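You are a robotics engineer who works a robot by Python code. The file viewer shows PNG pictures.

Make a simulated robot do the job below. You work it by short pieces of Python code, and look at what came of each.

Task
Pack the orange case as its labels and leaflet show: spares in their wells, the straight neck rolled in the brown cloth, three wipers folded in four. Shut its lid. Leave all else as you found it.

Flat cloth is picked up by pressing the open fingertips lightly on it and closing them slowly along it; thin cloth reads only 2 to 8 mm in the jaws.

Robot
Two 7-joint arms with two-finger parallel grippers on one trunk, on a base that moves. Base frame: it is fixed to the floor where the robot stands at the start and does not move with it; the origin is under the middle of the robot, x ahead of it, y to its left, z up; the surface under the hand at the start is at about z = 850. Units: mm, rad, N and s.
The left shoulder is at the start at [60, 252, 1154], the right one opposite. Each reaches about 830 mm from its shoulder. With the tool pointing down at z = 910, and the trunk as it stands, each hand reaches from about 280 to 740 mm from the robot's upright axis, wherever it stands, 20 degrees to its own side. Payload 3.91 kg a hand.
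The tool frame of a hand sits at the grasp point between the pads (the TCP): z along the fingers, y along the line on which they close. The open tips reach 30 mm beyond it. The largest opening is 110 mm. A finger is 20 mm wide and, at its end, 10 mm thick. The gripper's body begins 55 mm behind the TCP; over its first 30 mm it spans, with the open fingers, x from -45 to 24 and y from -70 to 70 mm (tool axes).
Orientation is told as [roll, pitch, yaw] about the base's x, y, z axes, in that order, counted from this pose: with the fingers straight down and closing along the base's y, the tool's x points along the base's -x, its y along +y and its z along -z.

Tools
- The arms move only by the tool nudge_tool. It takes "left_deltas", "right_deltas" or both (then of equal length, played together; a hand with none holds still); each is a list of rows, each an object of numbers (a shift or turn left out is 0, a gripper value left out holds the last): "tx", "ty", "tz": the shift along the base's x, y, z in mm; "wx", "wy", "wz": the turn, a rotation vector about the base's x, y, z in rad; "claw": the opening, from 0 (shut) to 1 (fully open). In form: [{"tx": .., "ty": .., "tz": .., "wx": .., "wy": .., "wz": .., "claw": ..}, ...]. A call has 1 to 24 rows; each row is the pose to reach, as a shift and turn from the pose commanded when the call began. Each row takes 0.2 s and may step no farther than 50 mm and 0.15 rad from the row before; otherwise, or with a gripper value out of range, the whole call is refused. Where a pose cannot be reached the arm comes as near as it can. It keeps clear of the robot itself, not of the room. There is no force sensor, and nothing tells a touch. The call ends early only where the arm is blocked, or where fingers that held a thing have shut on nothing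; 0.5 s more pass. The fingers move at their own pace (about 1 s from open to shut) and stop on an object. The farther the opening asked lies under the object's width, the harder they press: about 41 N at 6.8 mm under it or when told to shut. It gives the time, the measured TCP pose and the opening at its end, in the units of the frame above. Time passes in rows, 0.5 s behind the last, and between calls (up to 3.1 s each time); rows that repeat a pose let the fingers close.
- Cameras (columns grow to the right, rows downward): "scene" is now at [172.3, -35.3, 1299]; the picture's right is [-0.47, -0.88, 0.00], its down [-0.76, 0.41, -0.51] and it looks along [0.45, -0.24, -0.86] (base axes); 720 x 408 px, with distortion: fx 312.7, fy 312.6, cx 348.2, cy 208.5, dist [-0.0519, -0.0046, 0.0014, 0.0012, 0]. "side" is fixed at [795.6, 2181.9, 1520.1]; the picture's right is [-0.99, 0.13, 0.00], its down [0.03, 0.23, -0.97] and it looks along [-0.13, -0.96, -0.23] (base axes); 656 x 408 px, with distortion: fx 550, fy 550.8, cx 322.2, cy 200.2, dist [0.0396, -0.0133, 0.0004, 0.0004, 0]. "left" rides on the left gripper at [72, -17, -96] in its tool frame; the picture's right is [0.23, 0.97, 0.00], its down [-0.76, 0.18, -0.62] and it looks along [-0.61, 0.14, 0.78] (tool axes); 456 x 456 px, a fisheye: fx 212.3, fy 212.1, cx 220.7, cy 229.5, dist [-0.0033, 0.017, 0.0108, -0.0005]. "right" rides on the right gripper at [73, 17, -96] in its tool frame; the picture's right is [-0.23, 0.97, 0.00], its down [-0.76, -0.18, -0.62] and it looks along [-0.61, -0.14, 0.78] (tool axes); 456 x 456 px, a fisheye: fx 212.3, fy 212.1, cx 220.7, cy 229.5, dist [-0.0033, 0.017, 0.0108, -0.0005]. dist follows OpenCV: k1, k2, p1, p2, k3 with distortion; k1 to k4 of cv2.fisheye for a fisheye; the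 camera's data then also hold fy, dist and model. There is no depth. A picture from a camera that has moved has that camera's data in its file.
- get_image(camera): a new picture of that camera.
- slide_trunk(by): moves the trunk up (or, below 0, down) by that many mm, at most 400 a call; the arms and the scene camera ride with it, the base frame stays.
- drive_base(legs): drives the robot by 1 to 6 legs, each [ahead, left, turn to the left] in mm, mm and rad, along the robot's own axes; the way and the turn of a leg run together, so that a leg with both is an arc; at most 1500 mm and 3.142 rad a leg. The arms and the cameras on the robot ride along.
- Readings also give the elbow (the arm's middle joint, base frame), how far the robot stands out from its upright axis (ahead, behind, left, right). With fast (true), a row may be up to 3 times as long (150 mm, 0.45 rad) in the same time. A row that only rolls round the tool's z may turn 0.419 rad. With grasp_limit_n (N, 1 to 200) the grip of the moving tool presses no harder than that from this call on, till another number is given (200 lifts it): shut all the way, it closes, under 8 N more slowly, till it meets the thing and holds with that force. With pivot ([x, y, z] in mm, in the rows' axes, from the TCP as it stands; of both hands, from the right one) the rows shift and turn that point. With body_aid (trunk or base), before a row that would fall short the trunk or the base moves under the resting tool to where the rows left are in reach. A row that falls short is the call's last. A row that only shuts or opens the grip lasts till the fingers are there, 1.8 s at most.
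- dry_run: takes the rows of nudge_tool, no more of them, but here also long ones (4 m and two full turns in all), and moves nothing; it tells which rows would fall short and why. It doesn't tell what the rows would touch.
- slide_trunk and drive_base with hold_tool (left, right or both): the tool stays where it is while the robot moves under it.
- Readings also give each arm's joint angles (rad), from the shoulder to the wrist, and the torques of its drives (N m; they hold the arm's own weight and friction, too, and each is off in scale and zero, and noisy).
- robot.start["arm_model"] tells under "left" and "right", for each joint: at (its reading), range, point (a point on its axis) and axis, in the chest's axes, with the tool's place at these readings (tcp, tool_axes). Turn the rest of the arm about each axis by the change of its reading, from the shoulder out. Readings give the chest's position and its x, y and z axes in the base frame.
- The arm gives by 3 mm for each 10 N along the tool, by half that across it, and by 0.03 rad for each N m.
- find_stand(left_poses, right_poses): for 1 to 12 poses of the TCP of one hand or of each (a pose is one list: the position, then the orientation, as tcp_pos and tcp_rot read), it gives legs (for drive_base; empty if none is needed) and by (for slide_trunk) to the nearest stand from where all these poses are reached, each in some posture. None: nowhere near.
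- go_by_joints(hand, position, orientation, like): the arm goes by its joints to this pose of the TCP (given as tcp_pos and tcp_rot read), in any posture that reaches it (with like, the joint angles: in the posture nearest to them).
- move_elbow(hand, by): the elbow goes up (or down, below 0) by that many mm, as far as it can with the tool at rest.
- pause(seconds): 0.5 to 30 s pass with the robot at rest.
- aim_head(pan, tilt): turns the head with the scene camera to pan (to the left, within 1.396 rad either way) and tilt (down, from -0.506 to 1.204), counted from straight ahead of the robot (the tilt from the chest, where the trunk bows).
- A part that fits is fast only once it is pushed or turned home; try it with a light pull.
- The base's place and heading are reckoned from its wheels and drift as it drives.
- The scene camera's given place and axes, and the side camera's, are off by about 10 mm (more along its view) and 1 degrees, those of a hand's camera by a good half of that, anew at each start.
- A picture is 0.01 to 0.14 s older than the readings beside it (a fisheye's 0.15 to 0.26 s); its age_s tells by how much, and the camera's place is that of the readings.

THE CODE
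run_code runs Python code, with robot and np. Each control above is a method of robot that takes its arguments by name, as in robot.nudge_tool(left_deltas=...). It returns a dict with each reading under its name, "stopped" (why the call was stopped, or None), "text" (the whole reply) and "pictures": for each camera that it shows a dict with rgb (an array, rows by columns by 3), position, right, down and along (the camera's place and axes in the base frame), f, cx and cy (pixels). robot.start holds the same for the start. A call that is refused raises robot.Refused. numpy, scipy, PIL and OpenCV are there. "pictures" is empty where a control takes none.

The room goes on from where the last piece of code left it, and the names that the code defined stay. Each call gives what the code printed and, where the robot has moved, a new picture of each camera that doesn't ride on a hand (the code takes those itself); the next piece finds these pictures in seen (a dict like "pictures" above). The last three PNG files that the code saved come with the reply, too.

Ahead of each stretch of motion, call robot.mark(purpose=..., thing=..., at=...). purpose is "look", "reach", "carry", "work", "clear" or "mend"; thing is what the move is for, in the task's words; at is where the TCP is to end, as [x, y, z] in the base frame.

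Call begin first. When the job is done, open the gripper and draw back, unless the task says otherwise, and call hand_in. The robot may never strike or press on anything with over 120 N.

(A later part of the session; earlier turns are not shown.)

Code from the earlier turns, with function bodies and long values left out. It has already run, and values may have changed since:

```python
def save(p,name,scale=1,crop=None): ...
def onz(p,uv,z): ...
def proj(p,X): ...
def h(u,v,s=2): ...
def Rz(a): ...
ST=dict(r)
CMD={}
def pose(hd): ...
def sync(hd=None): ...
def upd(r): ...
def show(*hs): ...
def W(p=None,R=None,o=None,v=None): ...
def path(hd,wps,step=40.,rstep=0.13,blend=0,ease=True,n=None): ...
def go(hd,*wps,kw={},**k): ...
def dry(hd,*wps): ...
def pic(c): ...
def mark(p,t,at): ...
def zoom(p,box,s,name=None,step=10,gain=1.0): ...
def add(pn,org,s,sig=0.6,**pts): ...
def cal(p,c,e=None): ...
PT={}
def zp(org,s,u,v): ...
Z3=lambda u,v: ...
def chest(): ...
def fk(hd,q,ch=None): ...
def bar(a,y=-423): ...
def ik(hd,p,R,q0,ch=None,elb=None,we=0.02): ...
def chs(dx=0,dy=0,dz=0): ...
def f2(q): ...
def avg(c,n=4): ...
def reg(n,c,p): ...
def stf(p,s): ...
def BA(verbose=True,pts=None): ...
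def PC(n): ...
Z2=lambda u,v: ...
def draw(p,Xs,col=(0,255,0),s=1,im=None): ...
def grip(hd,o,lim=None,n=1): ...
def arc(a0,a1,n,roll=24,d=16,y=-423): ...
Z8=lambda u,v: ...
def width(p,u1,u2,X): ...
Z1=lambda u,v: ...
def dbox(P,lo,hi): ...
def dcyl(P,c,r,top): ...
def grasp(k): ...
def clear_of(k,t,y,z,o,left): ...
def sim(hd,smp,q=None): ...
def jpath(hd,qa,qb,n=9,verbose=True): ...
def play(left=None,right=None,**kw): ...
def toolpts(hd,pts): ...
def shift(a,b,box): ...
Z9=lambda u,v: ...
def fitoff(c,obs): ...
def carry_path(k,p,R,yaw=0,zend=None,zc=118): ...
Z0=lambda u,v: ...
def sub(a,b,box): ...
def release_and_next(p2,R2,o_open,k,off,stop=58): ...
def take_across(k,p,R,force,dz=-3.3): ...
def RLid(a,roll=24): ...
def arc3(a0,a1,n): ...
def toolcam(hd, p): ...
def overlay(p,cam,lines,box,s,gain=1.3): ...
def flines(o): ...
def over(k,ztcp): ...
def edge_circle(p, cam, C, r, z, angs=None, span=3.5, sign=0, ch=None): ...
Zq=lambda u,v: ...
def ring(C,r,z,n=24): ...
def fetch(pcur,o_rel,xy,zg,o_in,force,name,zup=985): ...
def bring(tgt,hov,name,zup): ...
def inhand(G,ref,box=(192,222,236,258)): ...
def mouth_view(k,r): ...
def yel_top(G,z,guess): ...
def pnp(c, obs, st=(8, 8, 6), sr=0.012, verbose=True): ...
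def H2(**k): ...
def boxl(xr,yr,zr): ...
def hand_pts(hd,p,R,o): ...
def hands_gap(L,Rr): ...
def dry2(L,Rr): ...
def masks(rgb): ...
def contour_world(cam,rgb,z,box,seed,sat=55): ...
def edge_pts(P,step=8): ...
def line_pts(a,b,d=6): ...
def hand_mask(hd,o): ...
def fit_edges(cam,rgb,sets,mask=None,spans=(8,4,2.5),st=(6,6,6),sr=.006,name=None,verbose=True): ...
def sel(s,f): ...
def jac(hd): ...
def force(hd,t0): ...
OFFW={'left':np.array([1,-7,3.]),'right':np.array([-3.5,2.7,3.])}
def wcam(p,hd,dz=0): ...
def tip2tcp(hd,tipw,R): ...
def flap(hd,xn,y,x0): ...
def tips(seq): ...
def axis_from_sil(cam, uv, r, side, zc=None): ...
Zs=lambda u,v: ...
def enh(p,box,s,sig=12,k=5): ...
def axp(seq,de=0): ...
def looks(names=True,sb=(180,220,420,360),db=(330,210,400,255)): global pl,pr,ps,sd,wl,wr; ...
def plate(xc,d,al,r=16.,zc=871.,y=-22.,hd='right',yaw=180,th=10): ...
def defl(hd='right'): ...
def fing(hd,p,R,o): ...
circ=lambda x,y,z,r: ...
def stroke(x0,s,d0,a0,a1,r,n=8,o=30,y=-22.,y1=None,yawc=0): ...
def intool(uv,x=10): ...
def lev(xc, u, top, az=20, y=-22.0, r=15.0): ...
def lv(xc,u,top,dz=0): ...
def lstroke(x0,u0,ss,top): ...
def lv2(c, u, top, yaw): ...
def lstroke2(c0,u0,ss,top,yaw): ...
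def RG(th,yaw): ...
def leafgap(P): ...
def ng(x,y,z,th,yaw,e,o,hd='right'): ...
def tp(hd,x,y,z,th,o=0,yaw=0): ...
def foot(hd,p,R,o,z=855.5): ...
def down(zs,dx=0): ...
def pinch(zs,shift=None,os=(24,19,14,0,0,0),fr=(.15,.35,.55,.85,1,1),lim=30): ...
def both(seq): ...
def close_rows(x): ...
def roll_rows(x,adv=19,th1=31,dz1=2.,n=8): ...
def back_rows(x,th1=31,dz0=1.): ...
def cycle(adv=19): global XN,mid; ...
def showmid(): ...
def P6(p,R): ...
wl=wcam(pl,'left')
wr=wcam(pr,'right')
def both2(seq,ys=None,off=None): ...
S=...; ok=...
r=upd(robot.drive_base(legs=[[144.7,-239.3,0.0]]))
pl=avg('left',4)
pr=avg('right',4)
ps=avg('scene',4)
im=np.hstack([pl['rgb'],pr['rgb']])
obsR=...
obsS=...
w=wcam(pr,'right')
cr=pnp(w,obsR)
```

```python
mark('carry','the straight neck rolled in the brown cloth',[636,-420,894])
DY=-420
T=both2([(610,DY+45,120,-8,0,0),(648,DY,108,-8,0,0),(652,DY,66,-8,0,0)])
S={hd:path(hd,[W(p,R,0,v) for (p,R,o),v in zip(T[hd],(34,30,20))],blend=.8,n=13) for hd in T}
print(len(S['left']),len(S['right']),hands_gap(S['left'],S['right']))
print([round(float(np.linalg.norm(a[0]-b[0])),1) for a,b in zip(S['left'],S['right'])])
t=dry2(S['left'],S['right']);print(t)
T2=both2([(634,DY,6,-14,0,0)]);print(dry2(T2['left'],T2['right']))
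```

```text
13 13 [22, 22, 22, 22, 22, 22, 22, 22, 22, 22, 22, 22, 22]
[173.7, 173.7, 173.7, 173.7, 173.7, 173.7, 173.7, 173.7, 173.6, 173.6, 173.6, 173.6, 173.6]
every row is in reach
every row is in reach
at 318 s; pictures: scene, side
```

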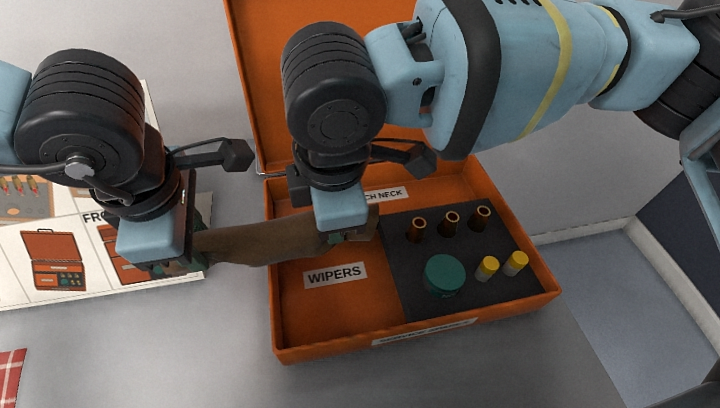

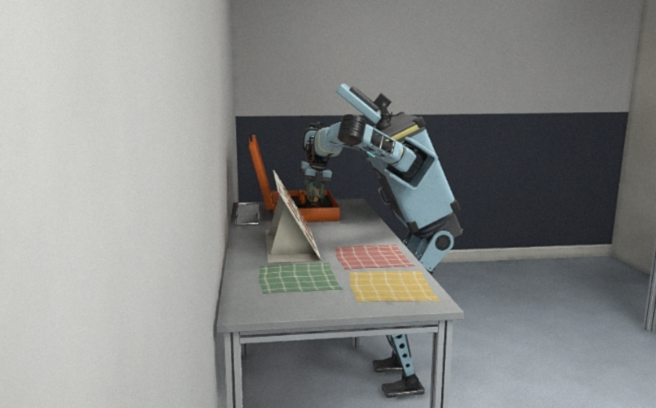

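```python
ok=play(**S)
show();looks(sb=(250,120,520,290),db=(240,140,340,230))
```

```text
left pos [648.2, -330.2, 953.5] rot [-0.141, -0.002, 1.579] open 33.5 elb [468.1, -75.0, 1222.0] 
   q [2.255, -0.091, -2.014, 1.152, -1.276, 1.21, -0.396] tq [19.19, 3.15, 7.24, -2.06, 0.72, -0.64, -0.71] 
   cmd [ 647.4 -331.   952.8]
right pos [652.8, -505.5, 953.5] rot [-0.14, 0.007, 1.574] open 25.7 elb [411.0, -724.0, 1172.1] 
   q [2.093, 0.735, -1.728, 1.637, 1.513, -1.384, -0.667] tq [18.18, -0.74, 10.72, -0.8, -0.43, 0.85, 0.17] 
   cmd [ 653.2 -504.5  953.5]
t 324.4 stopped None base [87.3, -272.4, -0.001] chest [127.5, -269.8, 1162.9]
at 325 s; pictures: scene, side, lr.png, s.png, sd.png
```

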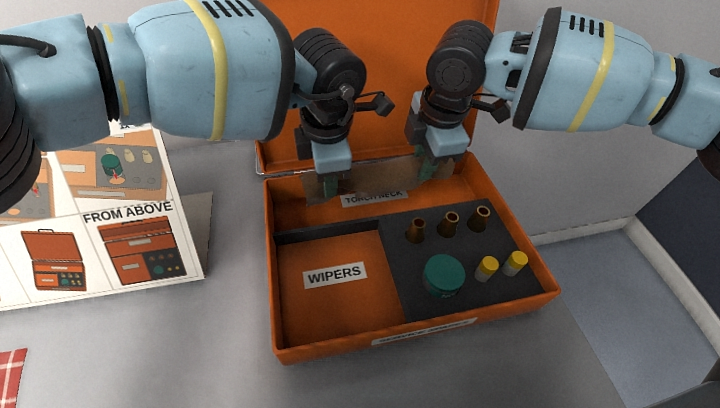

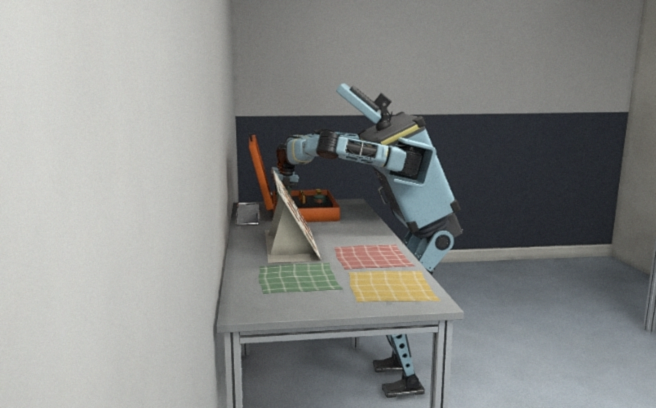

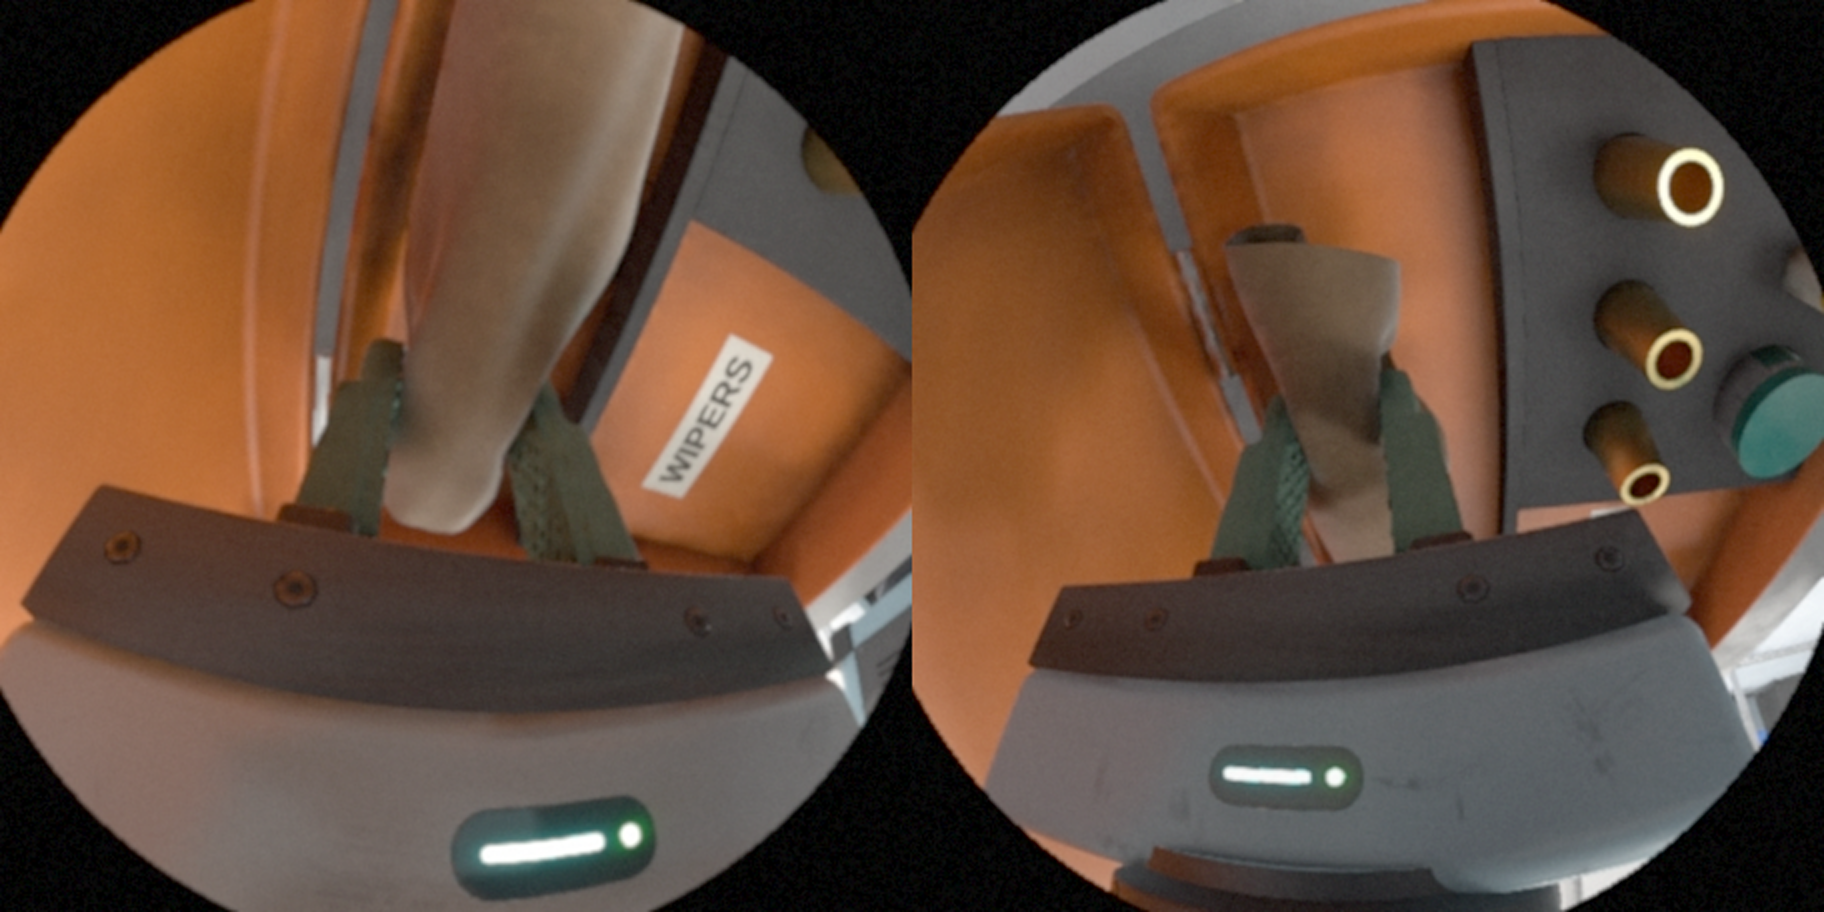

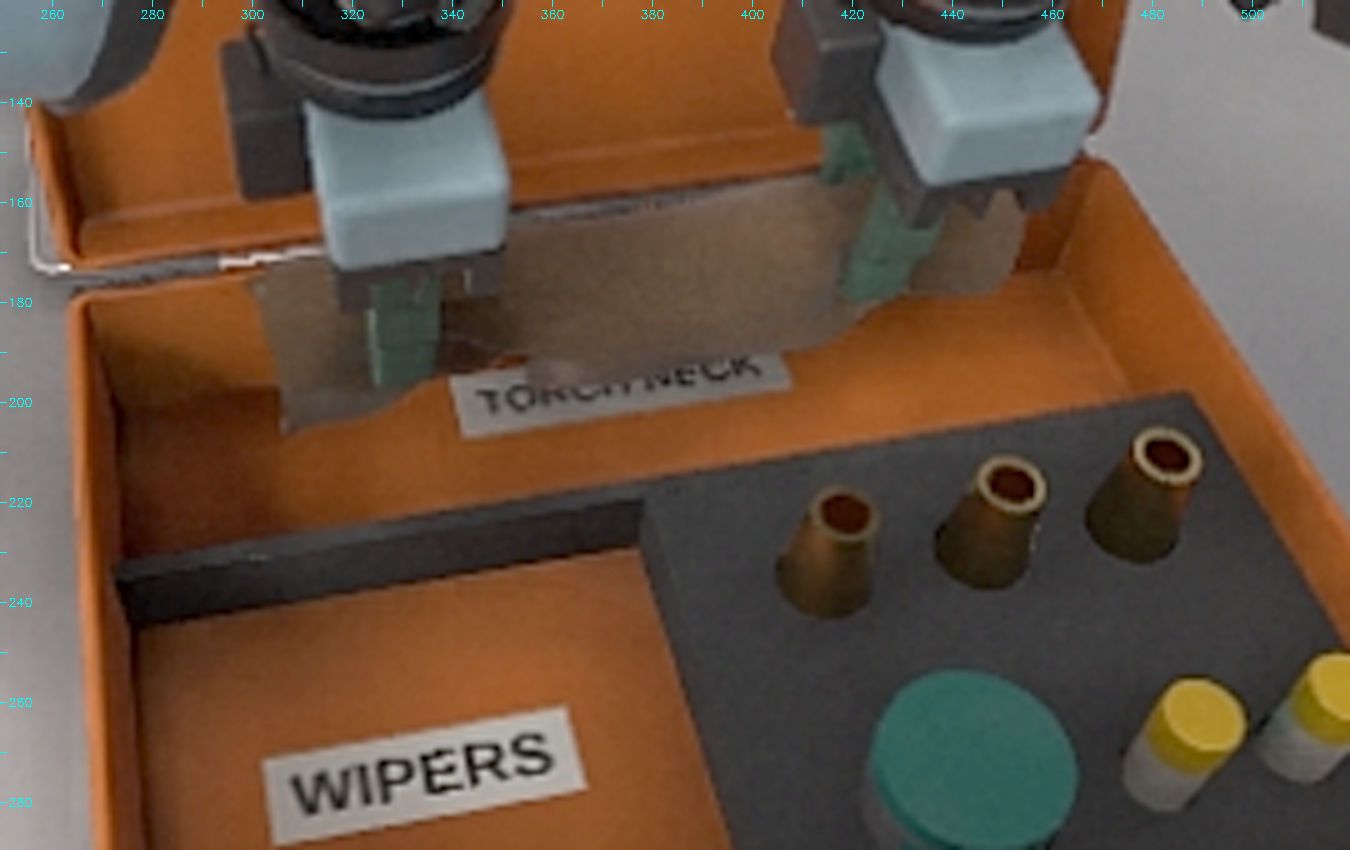

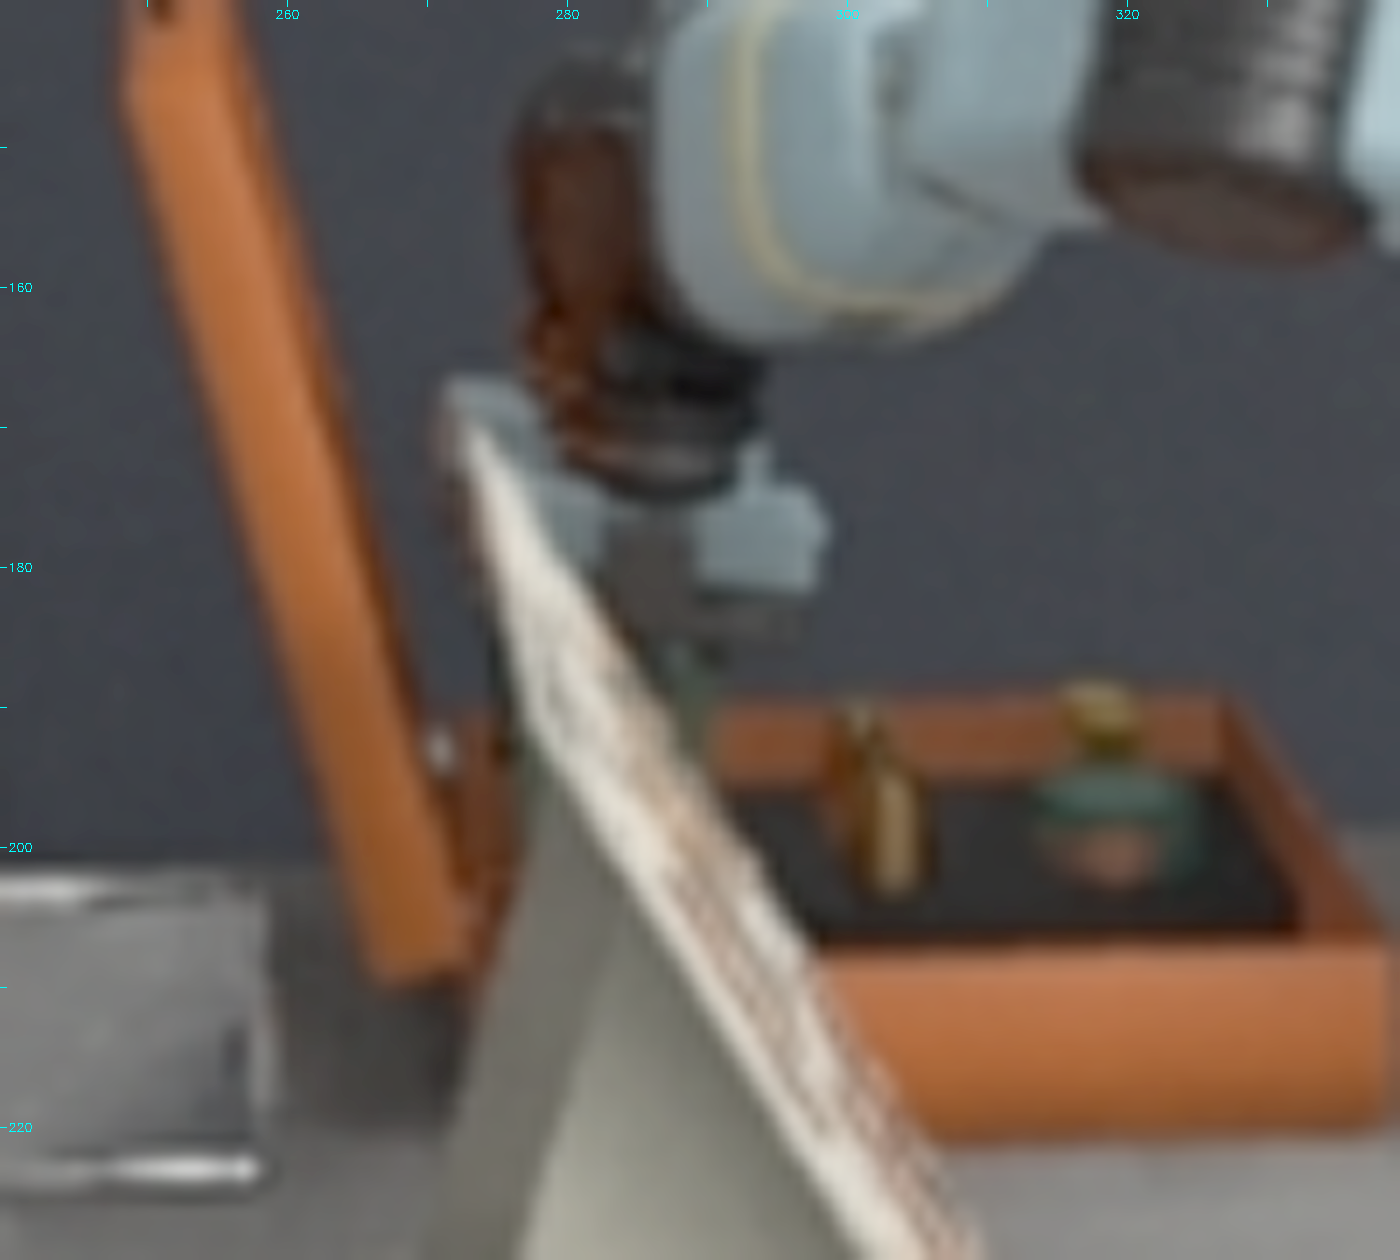

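```python
for k in('n1','n2','n3'): PT[k+'t']=np.array(PT[k])*[1,1,0]+[0,0,930]
obsL=H2(wFL=(641,487),wNL=(682,499),wFR=(730,335),wNR=(773,356),fi=(693,221))
obsR=H2(n3t=(1690-912,187),n2t=(1674-912,358),n1t=(1644-912,483),fi=(1517-912,512))
for hd,w,obs in(('left',wl,obsL),('right',wr,obsR)):
    for k in obs: print(k,np.round(onz(w,obs[k],PT[k][2])-PT[k],1))
    c=pnp(w,obs,st=(5,5,4),sr=.008);print(hd,c['told2w'](pose(hd)[0]+OFFW[hd])-pose(hd)[0])
print(onz(wr,h(1475-912,45),891),onz(wr,h(1504-912,450),891),onz(wr,h(1162-912,110),917),onz(wr,h(1222-912,390),917))
print(onz(wl,h(395,50),917),onz(wl,h(342,350),917),onz(wl,h(728,60),891),onz(wl,h(580,415),891))
```

```text
wFL [ 4.3 -4.7  0. ]
wNL [ 4.3 -5.3  0. ]
wFR [ 4.5 -3.   0. ]
wNR [ 4.9 -4.5  0. ]
fi [ 4.4 -1.9  0. ]
pnp d [-3.   1.4  2.4] rot [0.15, 0.05, -0.48] res 0.7
left [-1.6 -5.3  5.5]
n3t [ 0.2 -1.   0. ]
n2t [-0.4 -1.9  0. ]
n1t [-0.4 -1.1  0. ]
fi [2.8 1.4 0. ]
pnp d [ 1.1  2.7 -0.3] rot [-0.46, 0.46, 0.27] res 1.9
right [-4.   3.6  0.1]
[ 590.4 -615.5  891. ] [ 594.4 -450.2  891. ] [ 686.9 -616.1  917. ] [ 702.3 -513.2  917. ]
[ 693.2 -430.   917. ] [ 692.2 -333.3  917. ] [ 596.7 -469.   891. ] [ 598.1 -321.   891. ]
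at 325 s; pictures: none, as the robot has not moved
```

```python
T=both2([(653,DY,54,-8,0,0),(654,DY,41,-8,0,0),(654,DY,31,-8,0,0),(651,DY,24,-9,0,0),(646,DY,17,-11,0,0),(641,DY,12,-13,0,0),(636,DY,8.5,-14,0,0),(635,DY,7,-14,0,0)])
T['left']=[(p+np.array([1.5,0,-2.0])*min(1,(i+1)/4),R,o) for i,(p,R,o) in enumerate(T['left'])]
ok=play(**T)
defl('left');defl('right');show();looks(sb=(250,120,520,290),db=(240,140,340,230))
```

```text
left defl [0.7, 1.0, 3.6] rot [0.17, -0.27, 0.18]
right defl [-0.5, -0.3, 1.1] rot [-0.06, -0.32, 0.01]
left pos [630.7, -330.0, 895.1] rot [-0.249, -0.003, 1.574] open 33.5 elb [469.8, -75.0, 1209.1] 
   q [2.222, -0.094, -2.119, 1.311, -1.457, 1.04, -0.183] tq [14.43, 2.58, 5.75, -0.2, 0.97, -1.0, -0.32] 
   cmd [ 630.  -331.   891.5]
right pos [633.6, -504.8, 895.2] rot [-0.25, 0.001, 1.571] open 25.7 elb [397.9, -739.9, 1143.0] 
   q [1.99, 0.798, -1.768, 1.785, 1.29, -1.237, -0.518] tq [14.96, -1.07, 9.67, 1.64, 0.14, 0.7, 0.02] 
   cmd [ 634.1 -504.5  894.1]
t 326.6 stopped None base [87.3, -272.4, -0.001] chest [127.0, -269.8, 1163.0]
at 327 s; pictures: scene, side, lr.png, s.png, sd.png
```

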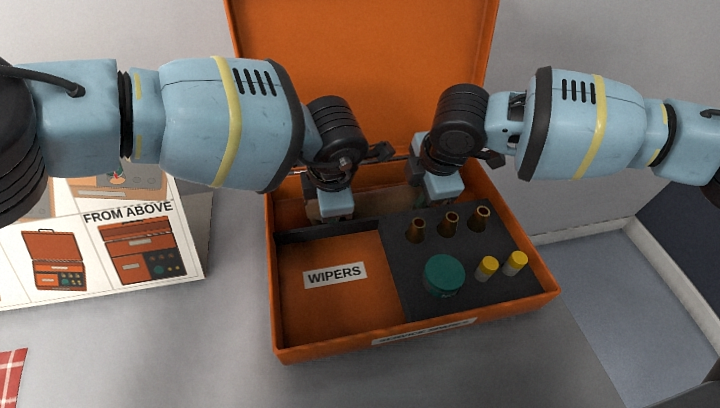

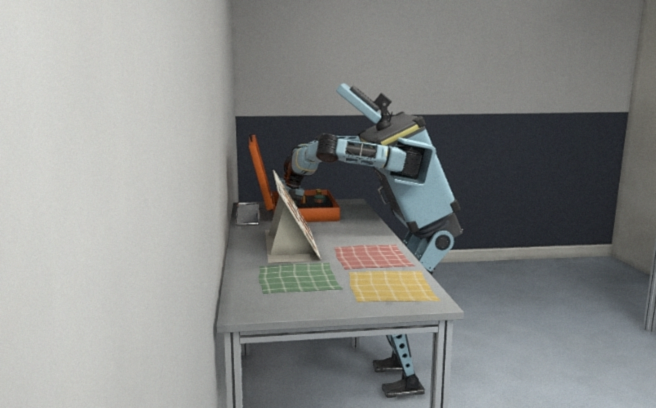

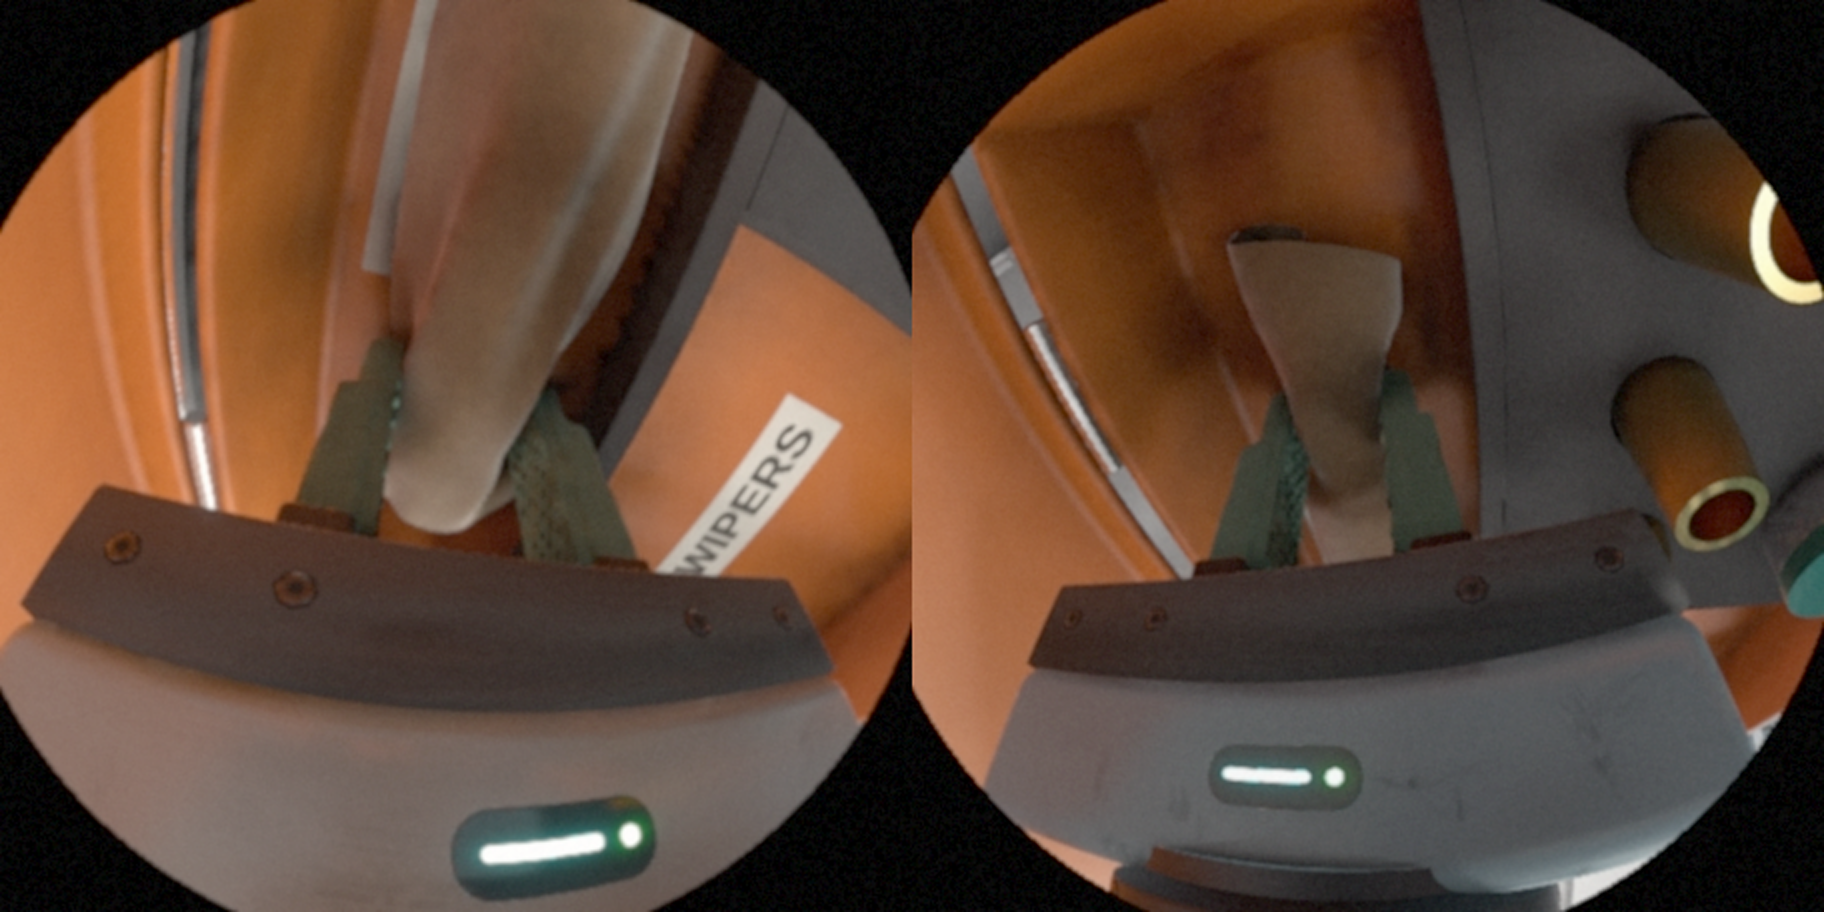

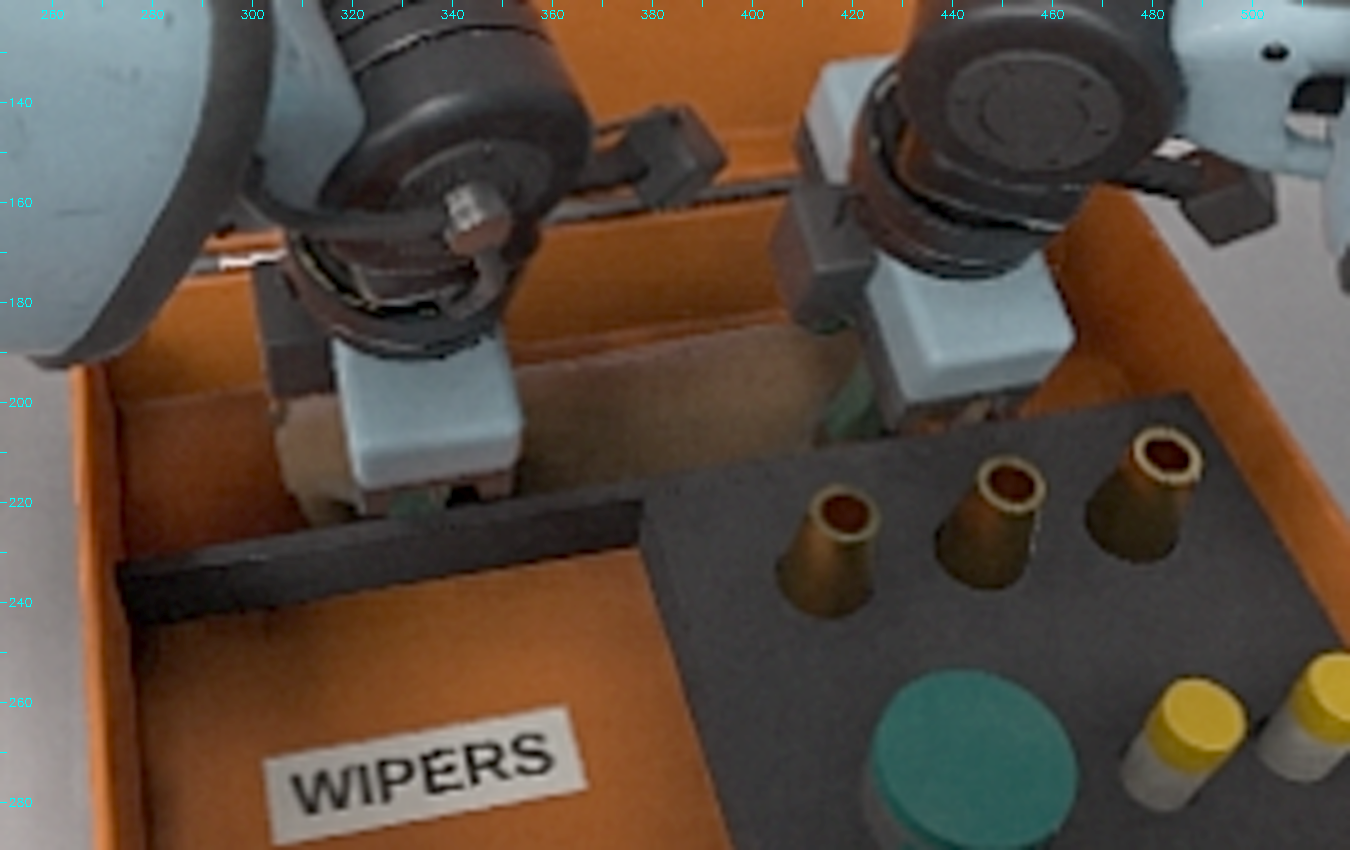

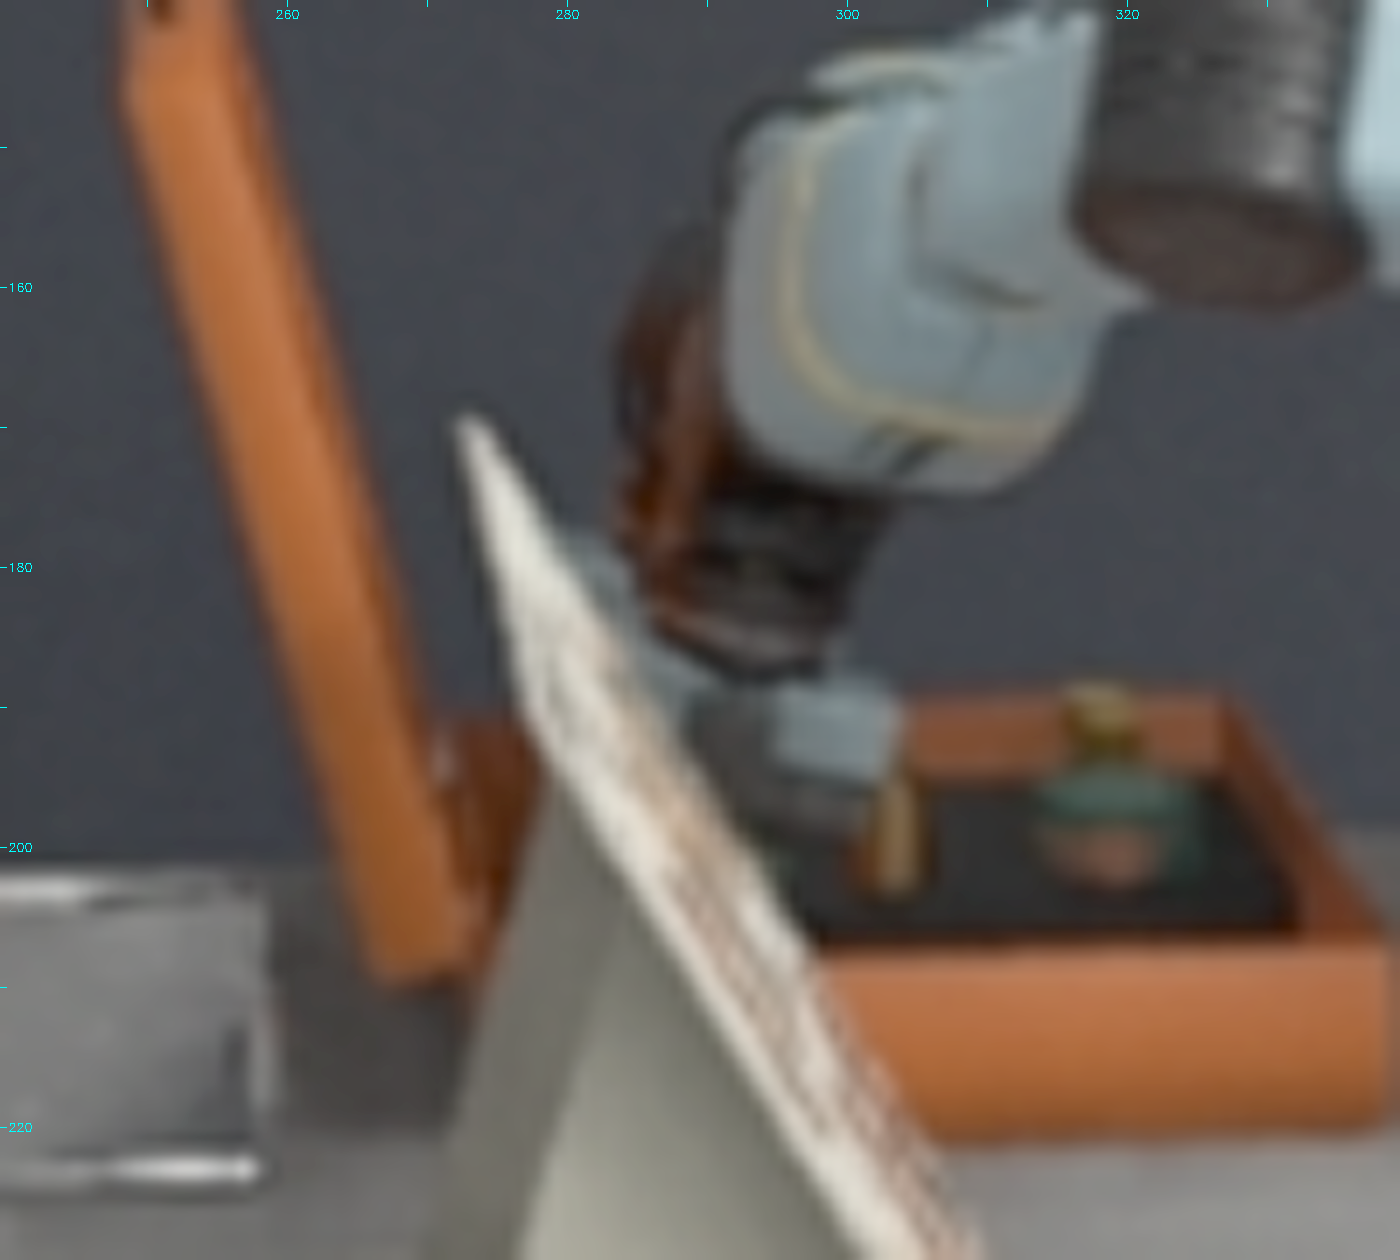

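```python
mark('clear','the straight neck rolled in the brown cloth',[590,-420,1010])
S={}
for hd,o in(('left',45),('right',42)):
    p,R,_=CMD[hd];p=p+[0,0,2.5 if hd=='left' else .5];o0=ST[hd+'_opening']
    S[hd]=[(p,R,o0+4),(p+[1,0,0],R,o),(p+[1,0,3],R,o)]+[(p+np.array(d),R,o) for d in((0,0,11),(-3,0,25),(-7,0,45),(-15,0,72),(-30,0,100),(-42,0,116))]
ok=play(**S)
show();looks(sb=(250,120,520,290),db=(240,140,340,230))
```

```text
left pos [588.2, -329.4, 1010.2] rot [-0.242, 0.002, 1.574] open 44.5 elb [449.9, -49.7, 1288.1] 
   q [2.459, -0.012, -1.99, 1.517, -1.323, 1.171, -0.131] tq [16.04, 6.12, 6.38, -2.73, 0.06, -0.4, -0.53] 
   cmd [ 588. -331. 1010.]
right pos [591.1, -504.1, 1010.9] rot [-0.25, 0.0, 1.573] open 41.7 elb [374.1, -761.9, 1196.0] 
   q [2.203, 0.888, -1.684, 1.981, 1.475, -1.442, -0.473] tq [13.66, -1.75, 9.07, -0.87, -0.2, -0.02, -0.08] 
   cmd [ 592.1 -504.5 1010.6]
t 329.0 stopped None base [87.3, -272.4, -0.001] chest [127.4, -269.8, 1163.0]
at 329 s; pictures: scene, side, lr.png, s.png, sd.png
```

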